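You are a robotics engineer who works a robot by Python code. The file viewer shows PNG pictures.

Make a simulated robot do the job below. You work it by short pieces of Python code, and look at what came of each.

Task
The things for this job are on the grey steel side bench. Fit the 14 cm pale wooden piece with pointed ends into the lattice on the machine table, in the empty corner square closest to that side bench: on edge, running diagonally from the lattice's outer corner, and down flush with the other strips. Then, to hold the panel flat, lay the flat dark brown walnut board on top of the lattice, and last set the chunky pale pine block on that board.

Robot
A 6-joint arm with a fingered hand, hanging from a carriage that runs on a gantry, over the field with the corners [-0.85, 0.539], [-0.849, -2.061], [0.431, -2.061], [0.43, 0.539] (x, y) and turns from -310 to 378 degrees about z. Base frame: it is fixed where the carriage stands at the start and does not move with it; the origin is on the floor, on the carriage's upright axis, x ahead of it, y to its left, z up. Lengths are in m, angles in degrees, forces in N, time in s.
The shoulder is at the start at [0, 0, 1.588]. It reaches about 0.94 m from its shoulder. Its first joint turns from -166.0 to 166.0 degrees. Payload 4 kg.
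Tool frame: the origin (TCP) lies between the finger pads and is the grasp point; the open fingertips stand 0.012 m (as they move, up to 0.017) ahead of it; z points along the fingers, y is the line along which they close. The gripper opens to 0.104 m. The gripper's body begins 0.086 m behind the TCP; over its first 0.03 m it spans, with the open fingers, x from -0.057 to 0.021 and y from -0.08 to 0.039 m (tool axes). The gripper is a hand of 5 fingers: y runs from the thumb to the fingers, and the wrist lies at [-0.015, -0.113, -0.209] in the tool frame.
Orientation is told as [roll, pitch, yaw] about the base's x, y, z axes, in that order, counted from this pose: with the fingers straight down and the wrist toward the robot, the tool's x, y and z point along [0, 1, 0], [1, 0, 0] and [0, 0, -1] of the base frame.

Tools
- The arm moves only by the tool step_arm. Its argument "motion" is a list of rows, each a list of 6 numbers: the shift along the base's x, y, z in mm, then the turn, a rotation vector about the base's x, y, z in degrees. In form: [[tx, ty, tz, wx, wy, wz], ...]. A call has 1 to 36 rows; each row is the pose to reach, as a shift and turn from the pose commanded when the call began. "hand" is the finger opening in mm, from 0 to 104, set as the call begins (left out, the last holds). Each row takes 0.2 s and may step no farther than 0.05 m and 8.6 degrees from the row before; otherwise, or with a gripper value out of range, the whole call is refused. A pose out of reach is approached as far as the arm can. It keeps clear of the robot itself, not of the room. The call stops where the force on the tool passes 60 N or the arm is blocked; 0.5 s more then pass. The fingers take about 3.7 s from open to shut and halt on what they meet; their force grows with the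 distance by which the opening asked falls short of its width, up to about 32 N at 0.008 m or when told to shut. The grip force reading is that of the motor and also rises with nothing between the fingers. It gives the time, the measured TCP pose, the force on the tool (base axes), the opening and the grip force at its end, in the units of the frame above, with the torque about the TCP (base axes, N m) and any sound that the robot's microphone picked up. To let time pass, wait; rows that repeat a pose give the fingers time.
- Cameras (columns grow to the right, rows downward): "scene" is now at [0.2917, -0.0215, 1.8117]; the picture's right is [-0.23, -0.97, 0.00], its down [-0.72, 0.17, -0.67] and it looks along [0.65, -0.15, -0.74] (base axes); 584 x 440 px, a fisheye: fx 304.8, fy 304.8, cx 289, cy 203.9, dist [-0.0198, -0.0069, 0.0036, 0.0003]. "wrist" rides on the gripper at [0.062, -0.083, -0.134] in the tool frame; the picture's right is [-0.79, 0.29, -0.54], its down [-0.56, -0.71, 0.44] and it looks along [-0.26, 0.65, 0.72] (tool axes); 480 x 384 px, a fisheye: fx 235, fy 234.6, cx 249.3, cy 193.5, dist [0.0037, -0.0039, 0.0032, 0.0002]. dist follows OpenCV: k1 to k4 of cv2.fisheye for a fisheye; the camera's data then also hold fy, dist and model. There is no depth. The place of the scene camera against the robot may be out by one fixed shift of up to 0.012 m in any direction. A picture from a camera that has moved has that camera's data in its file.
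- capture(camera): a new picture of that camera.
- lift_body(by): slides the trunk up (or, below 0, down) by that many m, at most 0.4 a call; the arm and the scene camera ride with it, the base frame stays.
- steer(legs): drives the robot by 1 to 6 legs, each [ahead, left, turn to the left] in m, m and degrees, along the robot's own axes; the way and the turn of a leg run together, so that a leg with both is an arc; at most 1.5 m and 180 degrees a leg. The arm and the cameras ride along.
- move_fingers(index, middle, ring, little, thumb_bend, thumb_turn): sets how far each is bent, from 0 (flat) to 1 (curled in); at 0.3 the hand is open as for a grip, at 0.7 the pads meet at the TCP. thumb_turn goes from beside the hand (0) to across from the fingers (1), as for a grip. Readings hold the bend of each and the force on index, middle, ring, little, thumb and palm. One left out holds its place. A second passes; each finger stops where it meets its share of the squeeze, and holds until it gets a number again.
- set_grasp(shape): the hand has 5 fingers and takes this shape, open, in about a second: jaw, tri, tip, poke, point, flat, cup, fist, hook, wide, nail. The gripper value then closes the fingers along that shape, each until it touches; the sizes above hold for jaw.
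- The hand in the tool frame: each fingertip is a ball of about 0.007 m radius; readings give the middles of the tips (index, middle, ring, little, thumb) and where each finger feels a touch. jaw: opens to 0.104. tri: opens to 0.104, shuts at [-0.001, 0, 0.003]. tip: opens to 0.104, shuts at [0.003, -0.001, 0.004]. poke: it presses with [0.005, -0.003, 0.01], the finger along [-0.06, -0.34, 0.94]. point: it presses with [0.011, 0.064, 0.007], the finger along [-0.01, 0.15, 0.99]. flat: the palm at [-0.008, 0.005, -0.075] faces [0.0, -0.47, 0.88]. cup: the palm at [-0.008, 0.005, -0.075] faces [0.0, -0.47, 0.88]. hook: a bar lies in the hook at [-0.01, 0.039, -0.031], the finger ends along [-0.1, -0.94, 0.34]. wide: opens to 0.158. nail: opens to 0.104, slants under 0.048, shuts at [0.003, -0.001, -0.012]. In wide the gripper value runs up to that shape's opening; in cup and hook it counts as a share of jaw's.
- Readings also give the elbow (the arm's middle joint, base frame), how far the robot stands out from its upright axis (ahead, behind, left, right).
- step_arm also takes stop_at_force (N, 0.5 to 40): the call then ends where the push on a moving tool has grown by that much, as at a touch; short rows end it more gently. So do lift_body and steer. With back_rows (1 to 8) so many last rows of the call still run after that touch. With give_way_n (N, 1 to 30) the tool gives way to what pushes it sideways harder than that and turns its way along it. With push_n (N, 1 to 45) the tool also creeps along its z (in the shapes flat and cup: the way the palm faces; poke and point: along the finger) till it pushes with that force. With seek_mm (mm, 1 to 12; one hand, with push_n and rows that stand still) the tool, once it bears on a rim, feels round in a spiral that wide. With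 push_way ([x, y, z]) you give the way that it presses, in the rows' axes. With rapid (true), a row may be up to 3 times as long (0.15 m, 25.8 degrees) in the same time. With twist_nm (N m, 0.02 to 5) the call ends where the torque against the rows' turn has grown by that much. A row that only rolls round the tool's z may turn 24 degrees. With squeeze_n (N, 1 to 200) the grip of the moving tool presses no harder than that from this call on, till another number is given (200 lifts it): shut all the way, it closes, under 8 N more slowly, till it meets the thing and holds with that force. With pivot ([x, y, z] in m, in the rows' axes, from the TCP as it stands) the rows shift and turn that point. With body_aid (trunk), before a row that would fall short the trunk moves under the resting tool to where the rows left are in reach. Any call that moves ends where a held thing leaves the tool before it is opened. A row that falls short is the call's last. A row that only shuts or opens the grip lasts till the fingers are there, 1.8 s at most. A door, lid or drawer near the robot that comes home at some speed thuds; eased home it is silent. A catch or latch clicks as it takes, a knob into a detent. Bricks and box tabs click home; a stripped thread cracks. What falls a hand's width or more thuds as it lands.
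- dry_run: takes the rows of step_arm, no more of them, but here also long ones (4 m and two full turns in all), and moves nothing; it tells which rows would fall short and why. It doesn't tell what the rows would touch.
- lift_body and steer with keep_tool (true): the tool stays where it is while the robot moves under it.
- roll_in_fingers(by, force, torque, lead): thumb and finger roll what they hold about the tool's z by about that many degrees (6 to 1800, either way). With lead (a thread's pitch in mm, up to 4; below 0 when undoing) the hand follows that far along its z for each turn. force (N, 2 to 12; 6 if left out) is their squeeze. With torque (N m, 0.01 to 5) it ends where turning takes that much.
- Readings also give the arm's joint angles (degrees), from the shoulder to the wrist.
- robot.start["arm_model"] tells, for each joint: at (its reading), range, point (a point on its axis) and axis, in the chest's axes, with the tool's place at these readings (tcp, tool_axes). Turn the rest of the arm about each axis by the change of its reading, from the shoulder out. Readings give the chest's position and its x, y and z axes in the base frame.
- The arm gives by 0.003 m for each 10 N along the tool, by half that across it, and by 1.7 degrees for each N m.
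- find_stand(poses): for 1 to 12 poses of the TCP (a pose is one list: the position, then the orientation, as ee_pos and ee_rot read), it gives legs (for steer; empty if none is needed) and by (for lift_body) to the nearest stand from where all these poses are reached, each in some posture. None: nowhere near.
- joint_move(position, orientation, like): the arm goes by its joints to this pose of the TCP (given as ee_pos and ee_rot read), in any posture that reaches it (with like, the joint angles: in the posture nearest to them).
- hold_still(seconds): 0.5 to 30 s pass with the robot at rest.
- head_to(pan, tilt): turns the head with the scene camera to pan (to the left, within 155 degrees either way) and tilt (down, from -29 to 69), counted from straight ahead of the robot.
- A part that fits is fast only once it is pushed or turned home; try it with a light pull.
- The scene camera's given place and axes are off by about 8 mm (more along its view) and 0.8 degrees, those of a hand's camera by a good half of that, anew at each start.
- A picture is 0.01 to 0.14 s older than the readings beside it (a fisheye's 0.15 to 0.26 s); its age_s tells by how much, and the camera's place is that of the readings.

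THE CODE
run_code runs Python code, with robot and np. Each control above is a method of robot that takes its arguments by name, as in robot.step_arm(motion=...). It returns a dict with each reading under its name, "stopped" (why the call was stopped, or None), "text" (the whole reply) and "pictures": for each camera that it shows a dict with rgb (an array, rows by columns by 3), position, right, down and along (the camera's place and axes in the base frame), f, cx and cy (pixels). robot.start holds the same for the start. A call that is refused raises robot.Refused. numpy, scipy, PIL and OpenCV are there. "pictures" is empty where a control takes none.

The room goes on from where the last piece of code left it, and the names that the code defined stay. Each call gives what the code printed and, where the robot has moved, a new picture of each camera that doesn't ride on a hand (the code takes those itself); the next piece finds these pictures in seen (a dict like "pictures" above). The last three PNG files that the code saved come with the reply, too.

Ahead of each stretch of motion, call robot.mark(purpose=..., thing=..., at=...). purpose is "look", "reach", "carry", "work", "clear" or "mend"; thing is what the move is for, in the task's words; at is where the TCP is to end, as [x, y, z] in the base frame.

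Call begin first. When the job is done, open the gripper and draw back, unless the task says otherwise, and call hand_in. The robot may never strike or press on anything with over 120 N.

Request:
begin()

```text
The code runs in /workdir/runs/start0.
t: 0.0
ee_pos: [0.4749, -0.2838, 1.127]
ee_rot: [0.0, -0.1, 0.1]
force: [0.5, 0.5, -0.7]
wrist_torque: [-0.01, -0.01, -0.02]
width: 0.1038
grip_force: 0.0
shape: jaw
bend: [0.3, 0.3, 0.3, 0.3, 0.3, 0.98]
finger forces: [0.0, 0.1, 0.0, 0.0, 0.0, 0.0]
fingertips: [[0.0105, 0.0581, 0.0031], [-0.0094, 0.0588, 0.0038], [-0.0314, 0.0596, -0.0005], [-0.0549, 0.0551, -0.0181], [0.0001, -0.0595, 0.0022]]
joint angles: [49.0, 28.2, 0.0, 83.9, -81.8, -62.7, 38.2]
elbow: [0.1382, -0.1617, 1.2751]
trunk travel left (down, up): [-0.538, 0.06]
robot x, y, heading: [0.0038, 0.0044, -0.4]
stands out: [0.552, 0.1, 0.1, 0.403]
chest position: [0.0006, -0.0004, 1.5881]
chest axes: [[1.0, 0.0, 0.0], [0.0, 1.0, 0.0], [0.0, 0.0, 1.0]]
head pan, tilt: [-13.2, 47.8]
at 0 s; pictures: scene
```

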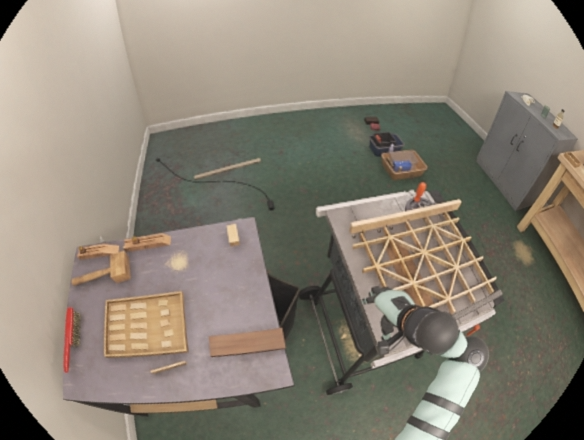

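```python
from PIL import Image
import cv2, json
s=robot.start
print({k:v for k,v in s.items() if k not in('pictures','text')})
p=s['pictures']['scene']
print({k:v for k,v in p.items() if k!='rgb'})
def save(p,name,scale=2,box=None):
    im=Image.fromarray(p['rgb'] if isinstance(p,dict) else p)
    if box: im=im.crop(box)
    im=im.resize((int(im.width*scale),int(im.height*scale)),Image.BICUBIC); im.save(name)
save(p,'a.png',4,(50,200,310,420))
save(p,'b.png',5,(300,170,520,390))
w=robot.capture(camera='wrist')
print(w.keys())
save(w['pictures']['wrist'],'w.png',2)
print({k:v for k,v in w['pictures']['wrist'].items() if k!='rgb'})
```

```text
{'stopped': None, 't': 0.0, 'ee_pos': [0.4749, -0.2838, 1.127], 'ee_rot': [0.0, -0.1, 0.1], 'force': [0.5, 0.5, -0.7], 'wrist_torque': [-0.01, -0.01, -0.02], 'width': 0.1038, 'grip_force': 0.0, 'shape': 'jaw', 'bend': [0.3, 0.3, 0.3, 0.3, 0.3, 0.98], 'finger forces': [0.0, 0.1, 0.0, 0.0, 0.0, 0.0], 'fingertips': [[0.0105, 0.0581, 0.0031], [-0.0094, 0.0588, 0.0038], [-0.0314, 0.0596, -0.0005], [-0.0549, 0.0551, -0.0181], [0.0001, -0.0595, 0.0022]], 'joint angles': [49.0, 28.2, 0.0, 83.9, -81.8, -62.7, 38.2], 'elbow': [0.1382, -0.1617, 1.2751], 'trunk travel left (down, up)': [-0.538, 0.06], 'robot x, y, heading': [0.0038, 0.0044, -0.4], 'stands out': [0.552, 0.1, 0.1, 0.403], 'chest position': [0.0006, -0.0004, 1.5881], 'chest axes': [[1.0, 0.0, 0.0], [0.0, 1.0, 0.0], [0.0, 0.0, 1.0]], 'head pan, tilt': [-13.2, 47.8], 'arm_model': {'at': [48.99, 28.19, 0.0, 83.9, -81.78, -62.69, 38.21], 'range': [[-164.0, 164.0], [-66.0, 124.0], [0.0, 0.0], [2.0, 147.0], [-84.0, 84.0], [-115.0, 115.0], [-172.0, 172.0]], 'point': [[0.0, 0.0, 0.1028], [0.0, 0.0, 0.0], [0.035, -0.0402, -0.0994], [0.1382, -0.159, -0.3136], [0.297, -0.3416, -0.2558], [0.3622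, -0.2986, -0.2516], [0.4043, -0.2986, -0.3075]], 'axis': [[0.0, 0.0, -1.0], [-0.7546, -0.6562, 0.0], [0.0, 0.0, 0.0], [-0.7546, -0.6562, 0.0], [0.2468, -0.2838, -0.9266], [0.4938, -0.7859, 0.3722], [0.6019, -0.0001, -0.7986]], 'slides': [False, False, False, False, False, False, False], 'tcp': [0.4757, -0.2836, -0.4608], 'tool_axes': [[0.0001, 1.0, 0.0], [1.0, -0.0001, 0.0001], [0.0001, 0.0, -1.0]]}}
{'position': array([ 0.2917, -0.0215,  1.8117]), 'right': array([-0.2283, -0.9736,  0.    ]), 'down': array([-0.7207,  0.169 , -0.6723]), 'along': array([ 0.6546, -0.1535, -0.7403]), 'f': 304.8, 'cx': 289.0, 'cy': 203.9, 'fy': 304.8, 'dist': array([-0.0198, -0.0069,  0.0036,  0.0003]), 'model': 'fisheye', 'age_s': 0.152}
dict_keys(['stopped', 'text', 'taken', 'pictures'])
{'position': array([ 0.3931, -0.2233,  1.262 ]), 'right': array([ 0.2883, -0.7895,  0.5417]), 'down': array([-0.7063, -0.5574, -0.4365]), 'along': array([ 0.6466, -0.2568, -0.7183]), 'f': 235.0, 'cx': 249.3, 'cy': 193.5, 'fy': 234.6, 'dist': array([ 0.0037, -0.0039,  0.0032,  0.0002]), 'model': 'fisheye', 'age_s': 0.233}
at 0 s; pictures: a.png, b.png, w.png
```

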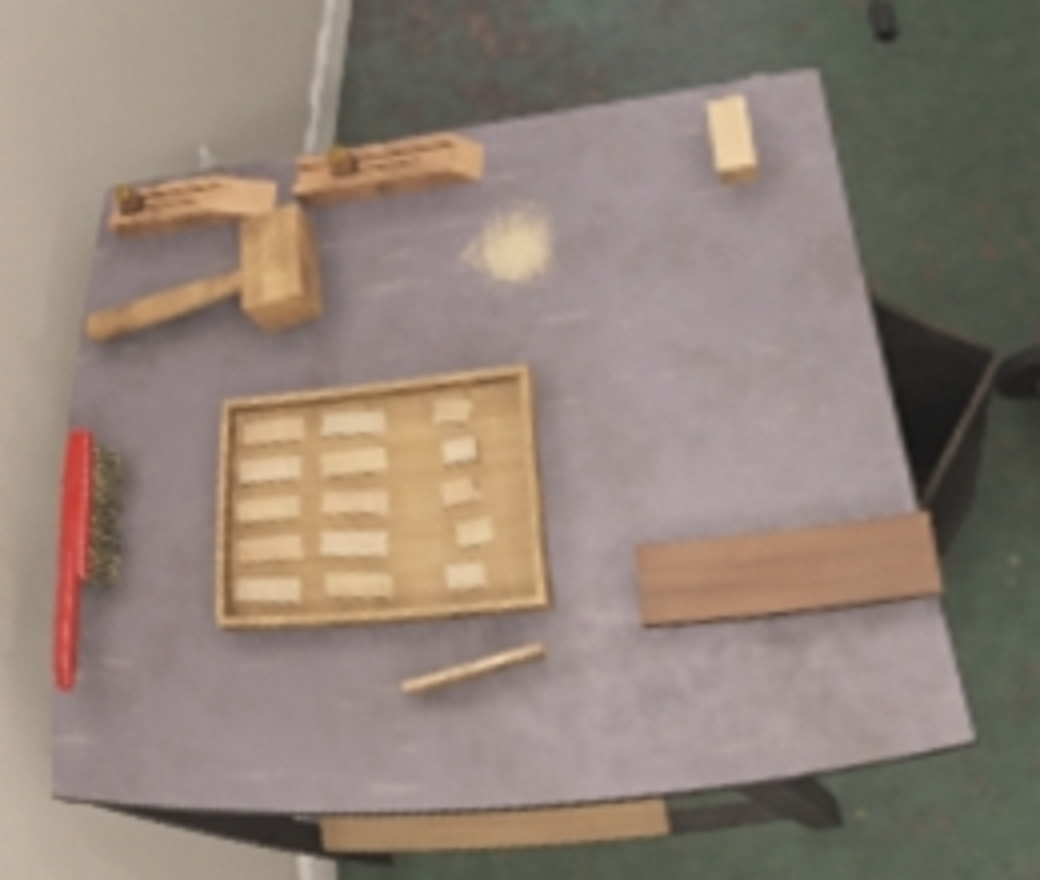

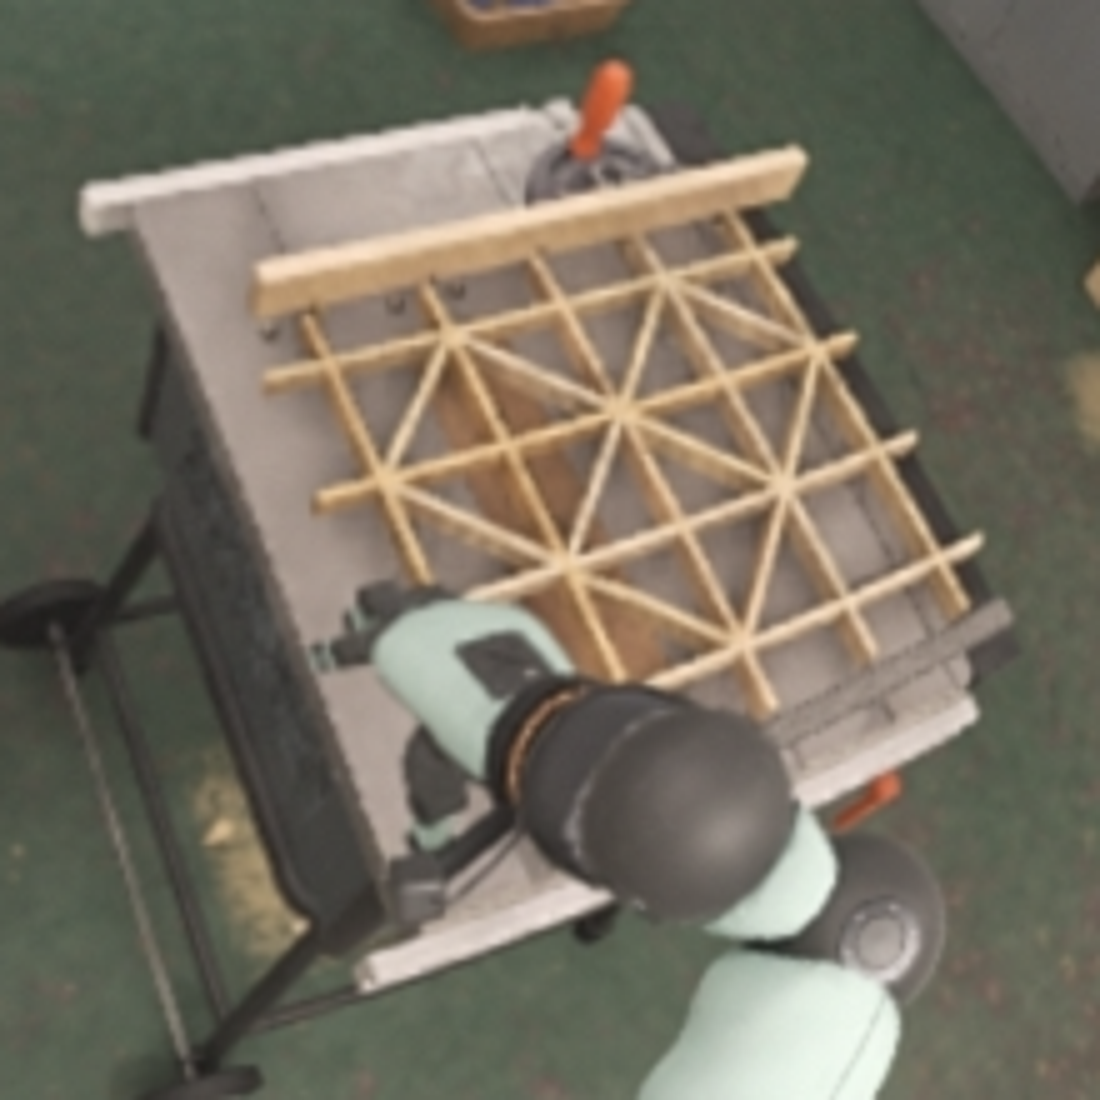

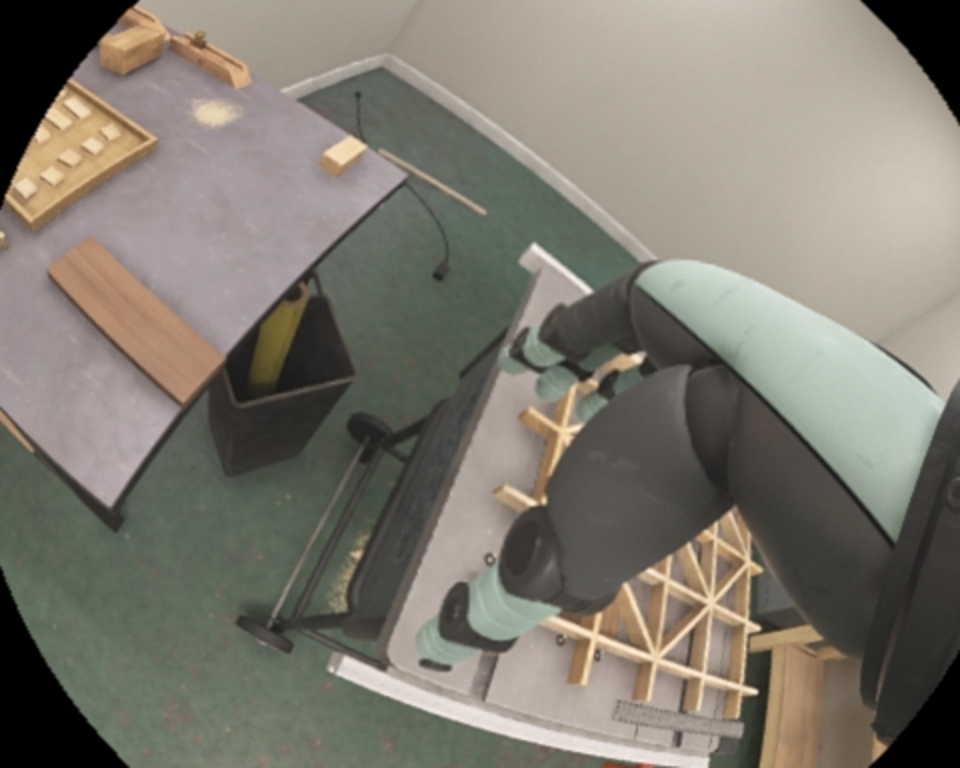

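```python
from scipy.spatial.transform import Rotation as Rot
def Rcam(p): return np.array([p['right'],p['down'],p['along']]).T
def ray(p,u,v):
    x=(u-p['cx'])/p['f']; y=(v-p['cy'])/p.get('fy',p['f'])
    td=np.hypot(x,y); k=p['dist']; t=td
    for _ in range(20):
        t=td/(1+k[0]*t**2+k[1]*t**4+k[2]*t**6+k[3]*t**8)
    d=np.array([np.sin(t)*x/max(td,1e-9),np.sin(t)*y/max(td,1e-9),np.cos(t)])
    return Rcam(p)@d
def proj(p,X):
    X=np.asarray(X,float)
    c=(X-p['position'])@Rcam(p)
    r=np.hypot(c[...,0],c[...,1]); t=np.arctan2(r,c[...,2]); k=p['dist']
    td=t*(1+k[0]*t**2+k[1]*t**4+k[2]*t**6+k[3]*t**8)
    s=td/np.maximum(r,1e-9)
    return np.stack([p['cx']+p['f']*c[...,0]*s,p['cy']+p.get('fy',p['f'])*c[...,1]*s],-1)
def onz(p,u,v,z):
    d=ray(p,u,v); o=p['position']; return o+d*(z-o[2])/d[2]
def tri(obs):
    A=np.zeros((3,3)); b=np.zeros(3)
    for p,u,v in obs:
        d=ray(p,u,v); M=np.eye(3)-np.outer(d,d); A+=M; b+=M@p['position']
    X=np.linalg.solve(A,b)
    return X,[np.round(proj(p,X)-[u,v],1) for p,u,v in obs]
def ortho(p,z,x0,x1,y0,y1,res=0.001,name=None,grid=0.05):
    # rows: x decreasing downward; cols: y decreasing to right
    xs=np.arange(x1,x0,-res); ys=np.arange(y1,y0,-res)
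    X=np.stack([np.repeat(xs[:,None],len(ys),1),np.repeat(ys[None],len(xs),0),np.full((len(xs),len(ys)),z)],-1)
    uv=proj(p,X).astype(np.float32)
    im=cv2.remap(p['rgb'],uv[...,0],uv[...,1],cv2.INTER_CUBIC)
    if name:
        o=im.copy()
        if grid:
            for x in np.arange(np.ceil(x0/grid)*grid,x1,grid):
                r=int(round((x1-x)/res)); cv2.line(o,(0,r),(14,r),(255,0,0),1); cv2.putText(o,'%.2f'%x,(15,r+4),0,0.4,(255,0,0))
                for y in np.arange(np.ceil(y0/grid)*grid,y1,grid):
                    c=int(round((y1-y)/res)); cv2.drawMarker(o,(c,r),(0,0,255),0,5)
            for y in np.arange(np.ceil(y0/grid)*grid,y1,grid):
                c=int(round((y1-y)/res)); cv2.line(o,(c,0),(c,14),(255,0,0),1); cv2.putText(o,'%.2f'%y,(c-15,26),0,0.4,(255,0,0))
        Image.fromarray(o).save(name)
    return im
np.set_printoptions(precision=4,suppress=True)
S0=robot.start['pictures']['scene']; W0=w['pictures']['wrist']
A=lambda x,y:(50+x/4-0.5,200+y/4-0.5); B=lambda x,y:(300+x/5-0.5,170+y/5-0.5); Wp=lambda x,y:(x/2-0.5,y/2-0.5)
for n,a,b in [('bench far',A(820,70),Wp(408,177)),('bench near',A(975,738),Wp(111,509)),('board fl',A(637,546),Wp(92,237)),('board nl',A(645,624),Wp(48,271)),('board fr',A(929,511),Wp(225,356)),('board nr',A(941,591),Wp(183,404)),('block',A(732,132),Wp(344,151)),('dust',A(515,245),Wp(215,113)),('tray',A(527,367),Wp(157,140)),
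  ('lat end2',B(318,497),Wp(503,485)),('lat end1',B(266,377),Wp(530,408)),('node',B(740,642),Wp(655,655)),('node2',B(785,485),Wp(710,600)),('end',B(980,537),Wp(756,692))]:
    print(n,*tri([(S0,*a),(W0,*b)]))
```

```text
bench far [ 1.208  -0.0674  0.7224] [array([-0.8,  0.7]), array([1.2, 0.1])]
bench near [ 0.4278 -0.0718  0.7517] [array([1.1, 2. ]), array([ 1.2, -3.7])]
board fl [0.6575 0.187  0.7628] [array([-0.1,  1.6]), array([ 1.8, -1.4])]
board nl [0.5803 0.1879 0.7671] [array([0.1, 1.8]), array([ 1.8, -1.8])]
board fr [ 0.644  -0.0766  0.7609] [array([-0.3,  1.5]), array([ 2. , -1.2])]
board nr [ 0.5684 -0.0714  0.7533] [array([0.1, 1.6]), array([ 1.8, -1.9])]
block [1.1081 0.044  0.7595] [array([-1.1,  1.3]), array([ 2. , -0.2])]
dust [1.0212 0.2965 0.7387] [array([-0.7,  1.5]), array([ 1.8, -0.6])]
tray [0.8593 0.2797 0.7635] [array([-0.4,  1.3]), array([ 1.5, -0.7])]
lat end2 [ 1.1372 -0.7547  0.0761] [array([4. , 0.1]), array([-3., -3.])]
lat end1 [ 1.1083 -0.582   0.47  ] [array([ 2.6, -0.6]), array([-2.6, -1.6])]
node [ 0.5336 -0.6642  0.8843] [array([0.7, 1. ]), array([ 0.2, -2. ])]
node2 [ 0.6457 -0.7823  0.8724] [array([0.7, 0.5]), array([-0.2, -1.2])]
end [ 0.5318 -0.9294  0.8846] [array([0.7, 1.2]), array([ 0.3, -1.8])]
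at 0 s; pictures: none, as the robot has not moved
```

```python
ortho(S0,0.755,0.35,1.25,-0.2,0.9,0.001,'a.png',0.1);
ortho(S0,0.88,0.35,1.1,-1.05,-0.25,0.0008,'b.png',0.05);
ortho(W0,0.88,0.35,1.1,-1.05,-0.25,0.0008,'c.png',0.05);
```

```text
at 0 s; pictures: a.png, b.png, c.png
```

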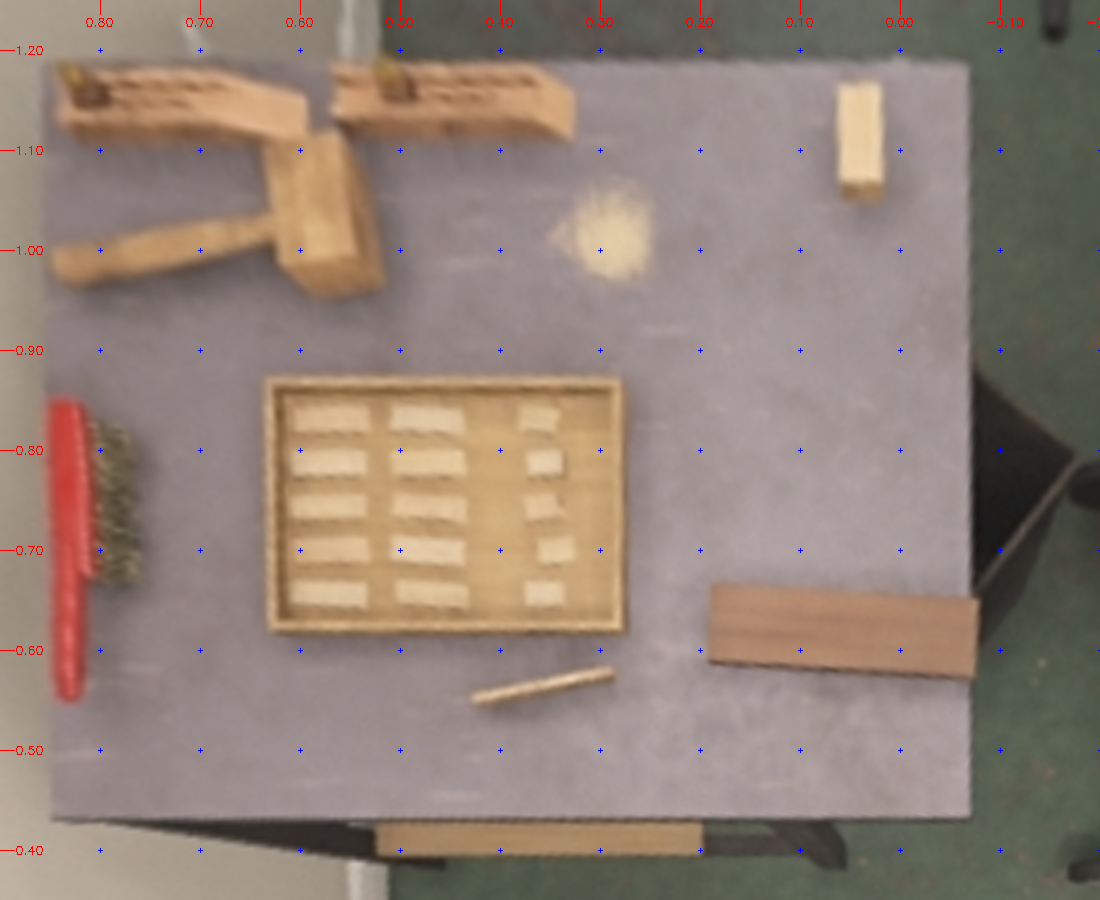

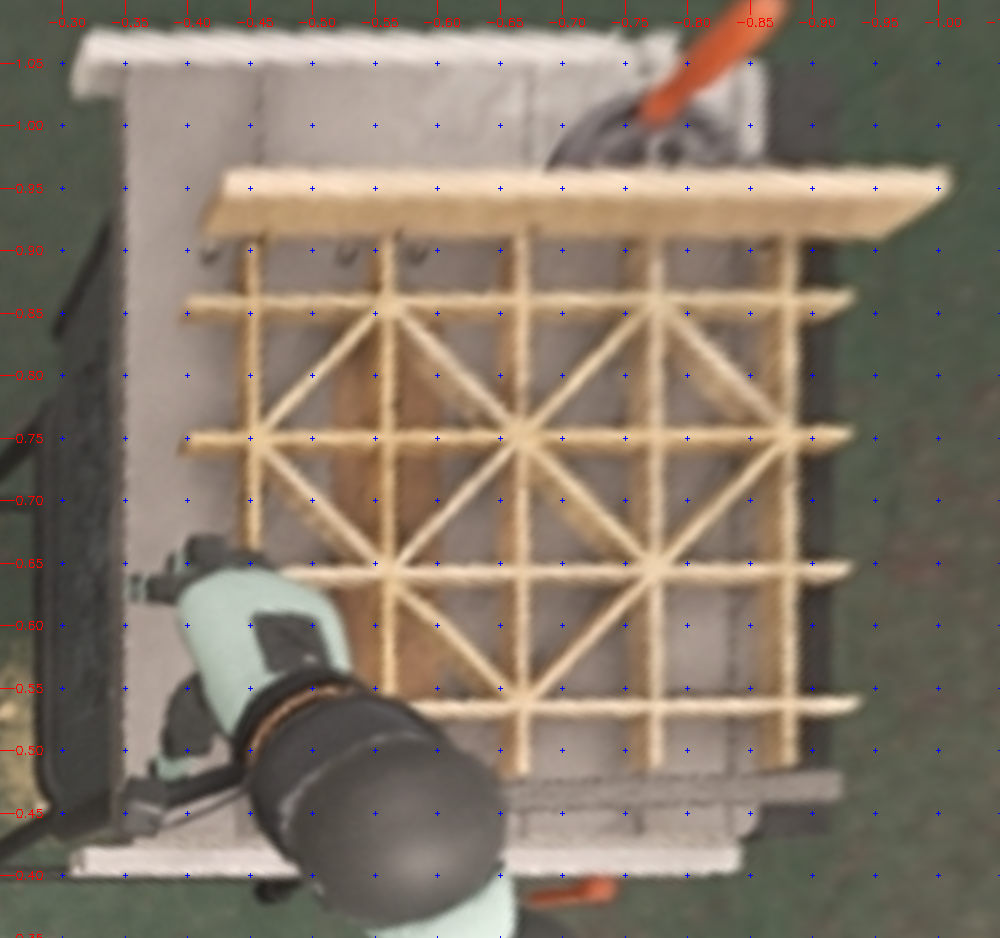

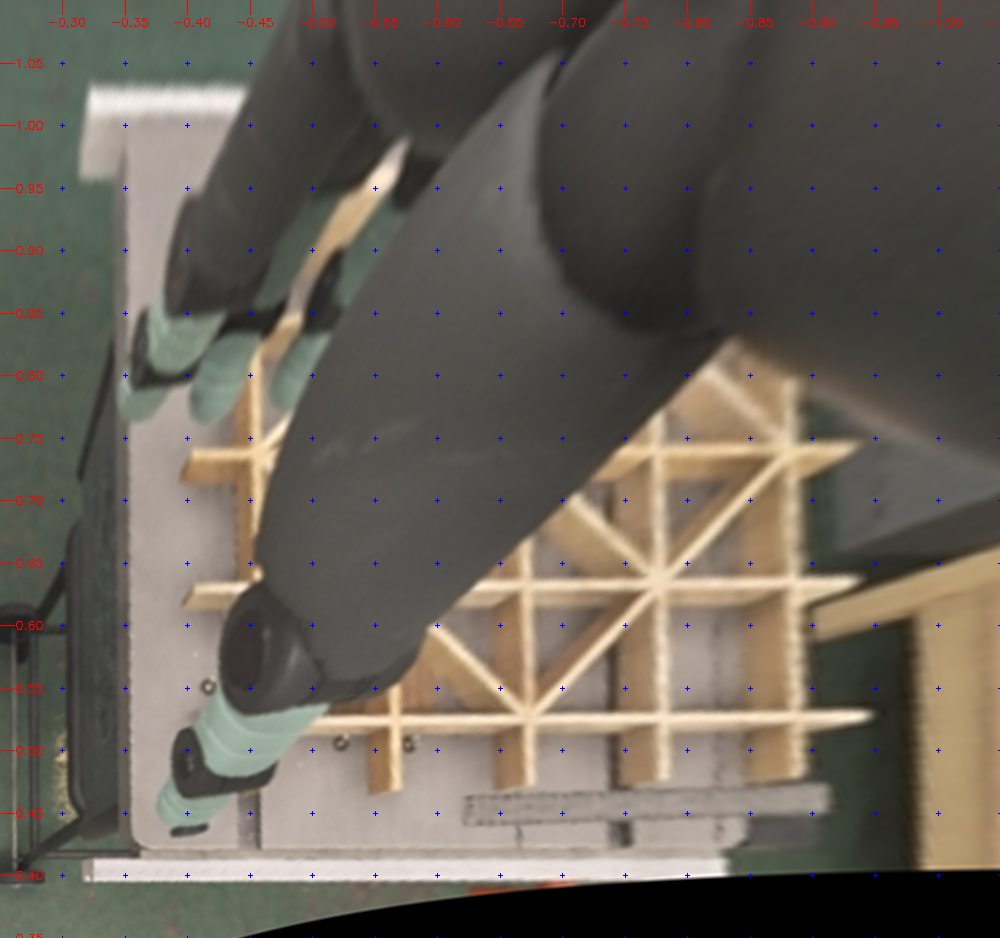

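```python
from scipy.optimize import least_squares
am=robot.start['arm_model']
q0=np.array(am['at']); rng=np.array(am['range']); PT=np.array(am['point']); AX=np.array(am['axis'])
R0=np.array([[0,1,0],[1,0,0],[0,0,-1.]]).T
def Rtool(rpy): return Rot.from_euler('xyz',rpy,degrees=True).as_matrix()@R0
idx=[0,1,3,4,5,6]
def fk(q,pts=False):
    R=np.eye(3); t=np.zeros(3); P=[]
    for i in idx:
        P.append(R@PT[i]+t)
        Ri=Rot.from_rotvec(AX[i]/np.linalg.norm(AX[i])*np.radians(q[i]-q0[i])).as_matrix()
        t=R@(PT[i]-Ri@PT[i])+t; R=R@Ri
    out=(R@np.array(am['tcp'])+t, R@np.array(am['tool_axes']).T)
    return out+(np.array(P),) if pts else out
def ik(pos,rpy,chest,head=0,qi=None):
    Rz=Rot.from_euler('z',head,degrees=True).as_matrix()
    pt=Rz.T@(np.array(pos)-chest); Rt=Rz.T@Rtool(rpy)
    qi=q0 if qi is None else np.array(qi)
    def f(x):
        q=np.zeros(7); q[idx]=x; p,R=fk(q)
        return np.r_[(p-pt)*5,Rot.from_matrix(R@Rt.T).as_rotvec()]
    r=least_squares(f,np.clip(qi[idx],rng[idx,0]+.01,rng[idx,1]-.01),bounds=(rng[idx,0],rng[idx,1]),x_scale=50)
    q=np.zeros(7); q[idx]=r.x
    return np.round(q,1),round(float(np.linalg.norm(r.fun)),4)
poses={'piece':([0.565,0.355,0.77],[0,0,10]),'piece hi':([0.565,0.355,0.95],[0,0,10]),'mid':([0.58,-0.1,1.0],[0,0,28]),'slot hi':([0.588,-0.507,0.97],[0,0,45]),'slot':([0.588,-0.507,0.875],[0,0,45]),'board':([0.62,0.055,0.76],[0,0,-3]),'boardto':([0.695,-0.667,0.89],[0,0,0])}
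for ch in ([0,0,1.588],[0,0,1.35],[0.15,0,1.35],[0.15,-0.1,1.35],[0.2,-0.15,1.35],[0.1,0.1,1.3]):
    print(ch)
    for k,(a,b) in poses.items(): print('  ',k,*ik(a,b,np.array(ch)))
print(robot.find_stand(poses=[list(a)+list(b) for a,b in poses.values()])['text'])
```

```text
[0, 0, 1.588]
   piece [-34.6  35.3   0.   12.3   9.9  -7.5  18.5] 0.5931
   piece hi [-37.5  46.9   0.   11.8  17.5 -23.7  15.3] 0.0098
   mid [ 25.3  29.6   0.   54.  -47.2 -48.9  -7.8] 0.0
   slot hi [ 48.9  54.6   0.   10.1 -30.5 -34.4 -64.9] 0.7084
   slot [ 47.5  48.2   0.   11.2 -24.8 -27.8 -69.6] 0.9058
   board [-5.5 32.7  0.  12.3  4.4 -4.8  6.5] 0.4768
   boardto [ 46.6  51.3   0.   12.2 -10.1 -12.  -33.2] 1.3683
[0, 0, 1.35]
   piece [-38.4  35.4   0.   45.7  23.8 -45.    6. ] 0.0
   piece hi [-42.1  40.8   0.   70.6  60.2 -68.4 -31.7] 0.0
   mid [ 26.6  37.6   0.   83.1 -84.  -60.4  40.3] 0.2324
   slot hi [ 52.   74.9   0.    3.5 -49.5 -47.6 -46.7] 0.4461
   slot [ 50.9  66.3   0.    6.7 -41.6 -43.5 -54.7] 0.5129
   board [ -6.6  23.9   0.   63.4   9.  -50.4   0.7] 0.0
   boardto [ 47.8  64.5   0.   12.  -14.7 -23.3 -28.8] 0.8897
[0.15, 0, 1.35]
   piece [-53.8  15.8   0.   77.7  47.2 -55.4  -4.2] 0.0
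   piece hi [ -36.3   27.4    0.    99.5  -79.9 -105.7  101.1] 0.0
   mid [ 36.3   6.4   0.  126.1 -84.  -56.5  39.2] 0.4787
   slot hi [ 64.1  74.8   0.    2.  -70.9 -54.3 -39.9] 0.2334
   slot [ 62.9  67.3   0.    2.  -57.6 -51.1 -54.1] 0.2791
   board [-10.8  -0.4   0.   96.2  16.  -58.6  -2.7] 0.0
   boardto [ 57.5  64.7   0.   11.  -24.1 -31.4 -31.7] 0.5443
[0.15, -0.1, 1.35]
   piece [-60.1  30.    0.   54.9  45.4 -49.6   6.1] 0.0
   piece hi [ -44.4   40.7    0.    78.7  -84.  -108.1  114.3] 0.1279
   mid [ 22.3   4.2   0.  131.1 -84.  -62.7  49.7] 0.4067
   slot hi [ 60.7  73.6   0.    2.  -84.  -54.4 -26. ] 0.0219
   slot [ 60.1  65.5   0.    2.  -69.4 -52.2 -42.2] 0.0652
   board [-29.2   5.1   0.   90.   36.4 -57.2  -5. ] 0.0
   boardto [ 55.2  64.8   0.    9.9 -30.6 -36.4 -25.8] 0.2654
[0.2, -0.15, 1.35]
   piece [-67.8  34.6   0.   46.5  49.2 -47.7  11.2] 0.0
   piece hi [ -52.1   42.8    0.    74.3  -84.  -111.7  121.7] 0.1372
   mid [ 16.4  -4.2   0.  141.2 -84.  -66.   54. ] 0.3927
   slot hi [ 59.8  71.2   0.    2.  -84.  -58.  -23.9] 0.2798
   slot [ 62.6  61.9   0.    5.9 -84.  -54.8 -31.4] 0.0899
   board [-42.3   3.6   0.   92.1  51.4 -56.8  -7.4] 0.0
   boardto [ 58.5  65.3   0.    7.4 -40.9 -40.8 -22. ] 0.0534
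[0.1, 0.1, 1.3]
   piece [-39.2  11.7   0.   92.9  43.6 -64.8 -16.7] 0.0
   piece hi [ -24.6   22.3    0.   113.8  -41.8 -103.2   52.8] 0.0
   mid [ 43.4  22.7   0.  109.8 -84.  -51.4  35.8] 0.5584
   slot hi [ 62.4  79.6   0.    2.  -54.9 -52.  -50.4] 0.5065
   slot [ 61.4  71.6   0.    4.1 -46.4 -48.7 -59.5] 0.5447
   board [  9.4   7.5   0.   95.7  -9.5 -66.    3.6] 0.0
   boardto [ 56.9  68.1   0.   11.7 -18.3 -26.9 -33.3] 0.8956
legs: None
by: None
at 0 s; pictures: scene
```

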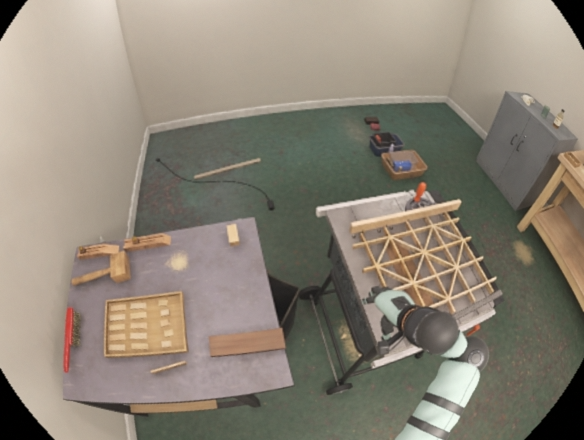

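```python
last=dict(robot.start); LOG=[]
def upd(r,show=True):
    global last
    last=r
    if show: print({k:r.get(k) for k in ('stopped','t','ee_pos','ee_rot','force','wrist_torque','width','grip_force','finger forces','joint angles','chest position','sound') if k in r})
    return r
def rows_to(wps,vmax=0.04,wmax=7.0,start=None,ease=True,smooth=True):
    p0=np.array(last['ee_pos'] if start is None else start[0]); Rs=Rtool(last['ee_rot'] if start is None else start[1])
    K=[np.zeros(6)]
    for pos,rpy in wps:
        rv=K[-1][3:] if rpy is None else Rot.from_matrix(Rtool(rpy)@Rs.T).as_rotvec(degrees=True)
        K.append(np.r_[np.array(pos)-p0,rv])
    K=np.array(K); d=np.diff(K,axis=0)
    c=np.maximum(np.maximum(np.linalg.norm(d[:,:3],axis=1)/vmax,np.linalg.norm(d[:,3:],axis=1)/wmax),1e-6)
    s=np.r_[0,np.cumsum(c)]; L=s[-1]
    ss=np.linspace(0,L,400); Pth=np.stack([np.interp(ss,s,K[:,j]) for j in range(6)],1)
    if smooth and len(wps)>1:
        h=max(1,min(int(400*0.8/L),100)); pad=np.vstack([2*Pth[0]-Pth[h:0:-1],Pth,2*Pth[-1]-Pth[-2:-h-2:-1]])
        Pth=np.stack([np.convolve(pad[:,j],np.ones(2*h+1)/(2*h+1),'valid') for j in range(6)],1)
    n=int(np.ceil(L))+(2 if ease else 0)
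    v=np.ones(n)
    if ease and n>=4: v[0]=0.35; v[1]=0.75; v[-1]=0.3; v[-2]=0.7
    elif ease: v[0]=v[-1]=0.5
    t=np.cumsum(v)/v.sum()*L
    out=np.stack([np.interp(t,ss,Pth[:,j]) for j in range(6)],1); out[:,:3]*=1000
    return np.round(out,3).tolist()
def go(wps,vmax=0.04,wmax=7.0,**kw):
    return upd(robot.step_arm(motion=rows_to(wps,vmax,wmax),**kw))
SH={}
def snap(name,n=4):
    out={}
    for cam in ('scene','wrist'):
        ps=[robot.capture(camera=cam)['pictures'][cam] for _ in range(n)]
        p=dict(ps[-1]); p['rgb']=np.clip(np.mean([q['rgb'].astype(float) for q in ps],0)+0.5,0,255).astype(np.uint8)
        p['state']={k:v for k,v in last.items() if k not in('pictures','text')}
        out[cam]=p
    SH[name]=out
    return out['scene'],out['wrist']
S0,W0=snap('0')
rows=rows_to([([0.55,0.0,1.15],[0,0,5]),([0.53,0.30,1.17],[0,0,10])])
print(robot.dry_run(motion=rows)['text'])
```

```text
every row is in reach
fingertips at the last pose, as now bent (base frame): [[0.586, 0.321, 1.167], [0.591, 0.3, 1.166], [0.594, 0.28, 1.17], [0.594, 0.255, 1.188], [0.473, 0.29, 1.168]]
at 0 s; pictures: scene
```

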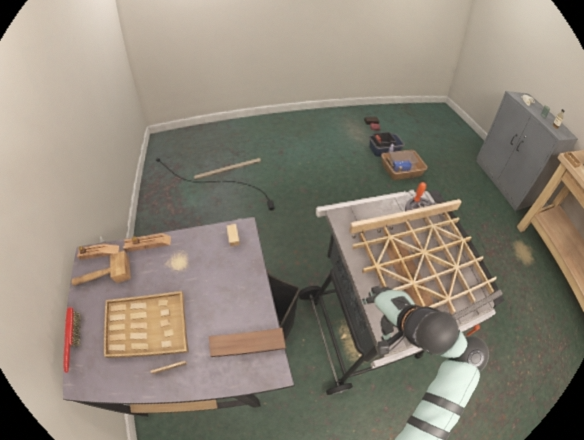

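```python
robot.mark(purpose='reach',thing='14 cm pale wooden piece with pointed ends',at=[0.56,0.35,0.775])
go([([0.55,0.33,1.14],[0,0,10])],vmax=0.045)
S1,W1=snap('1')
save(W1,'w.png',2)
ortho(S1,0.88,0.35,1.1,-1.05,-0.25,0.0008,'b.png',0.05);
```

```text
{'stopped': None, 't': 5.0, 'ee_pos': [0.5501, 0.3306, 1.1383], 'ee_rot': [-0.1, 0.3, 9.9], 'force': [-0.4, 0.0, 0.0], 'wrist_torque': [-0.01, 0.03, -0.04], 'width': 0.1038, 'grip_force': 0.1, 'finger forces': [0.0, 0.0, 0.0, 0.0, 0.0, 0.1], 'joint angles': [-40.5, 33.2, 0.0, 74.7, 51.7, -67.1, -24.1], 'chest position': [-0.0001, -0.0009, 1.5876]}
at 5 s; pictures: scene, w.png, b.png
```

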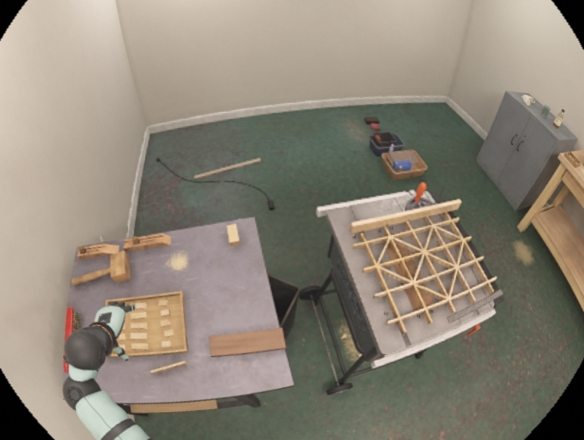

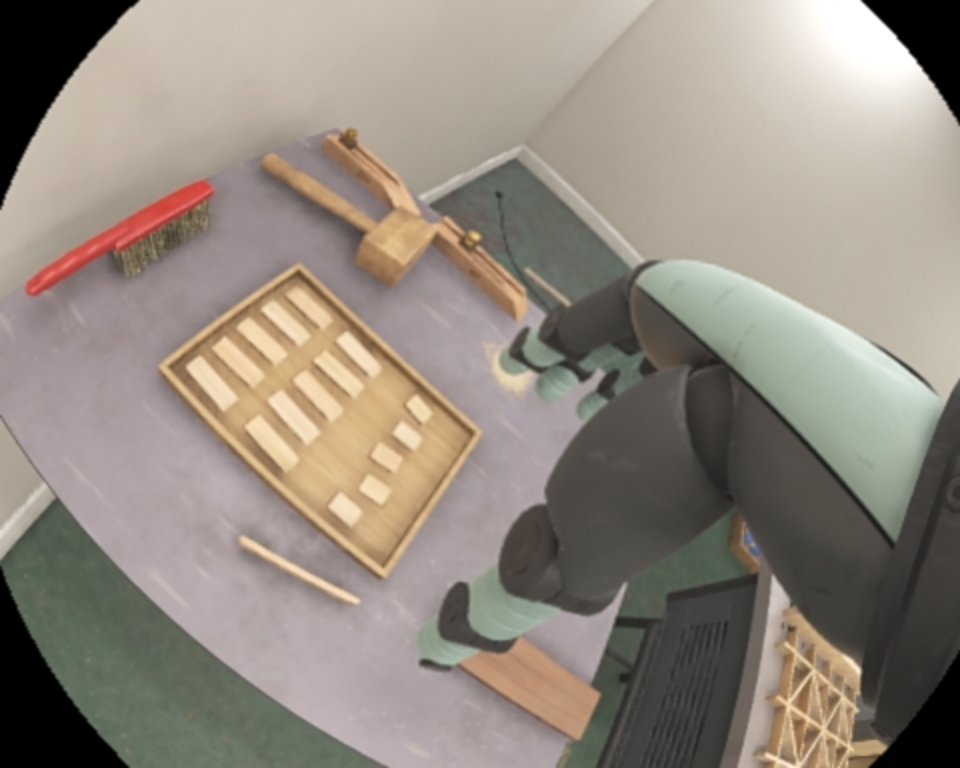

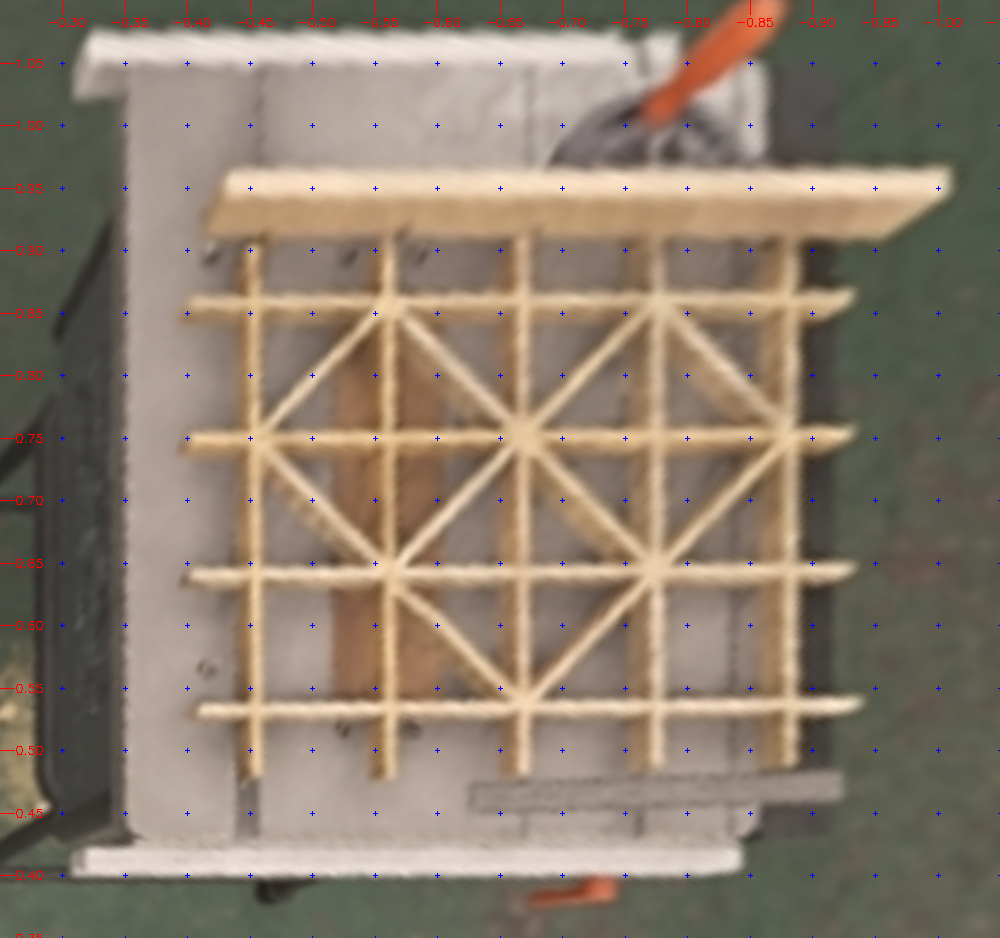

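```python
upd(robot.lift_body(by=-0.25))
S2,W2=snap('2')
save(W2,'w.png',2)
ortho(S2,0.755,0.35,1.25,-0.2,0.9,0.001,'a.png',0.1);
ortho(W2,0.755,0.45,0.9,0.2,0.7,0.0005,'b.png',0.05);
```

```text
{'stopped': None, 't': 8.3, 'ee_pos': [0.55, 0.3303, 0.8892], 'ee_rot': [0.0, 0.2, 10.0], 'force': [0.1, 0.1, 0.9], 'wrist_torque': [0.02, -0.01, 0.04], 'width': 0.1038, 'grip_force': 0.1, 'finger forces': [0.0, 0.0, 0.0, 0.0, 0.1, 0.1], 'joint angles': [-40.4, 33.0, 0.0, 75.2, 51.7, -67.2, -24.1], 'chest position': [0.001, -0.0014, 1.3375]}
at 8 s; pictures: scene, w.png, a.png, b.png
```

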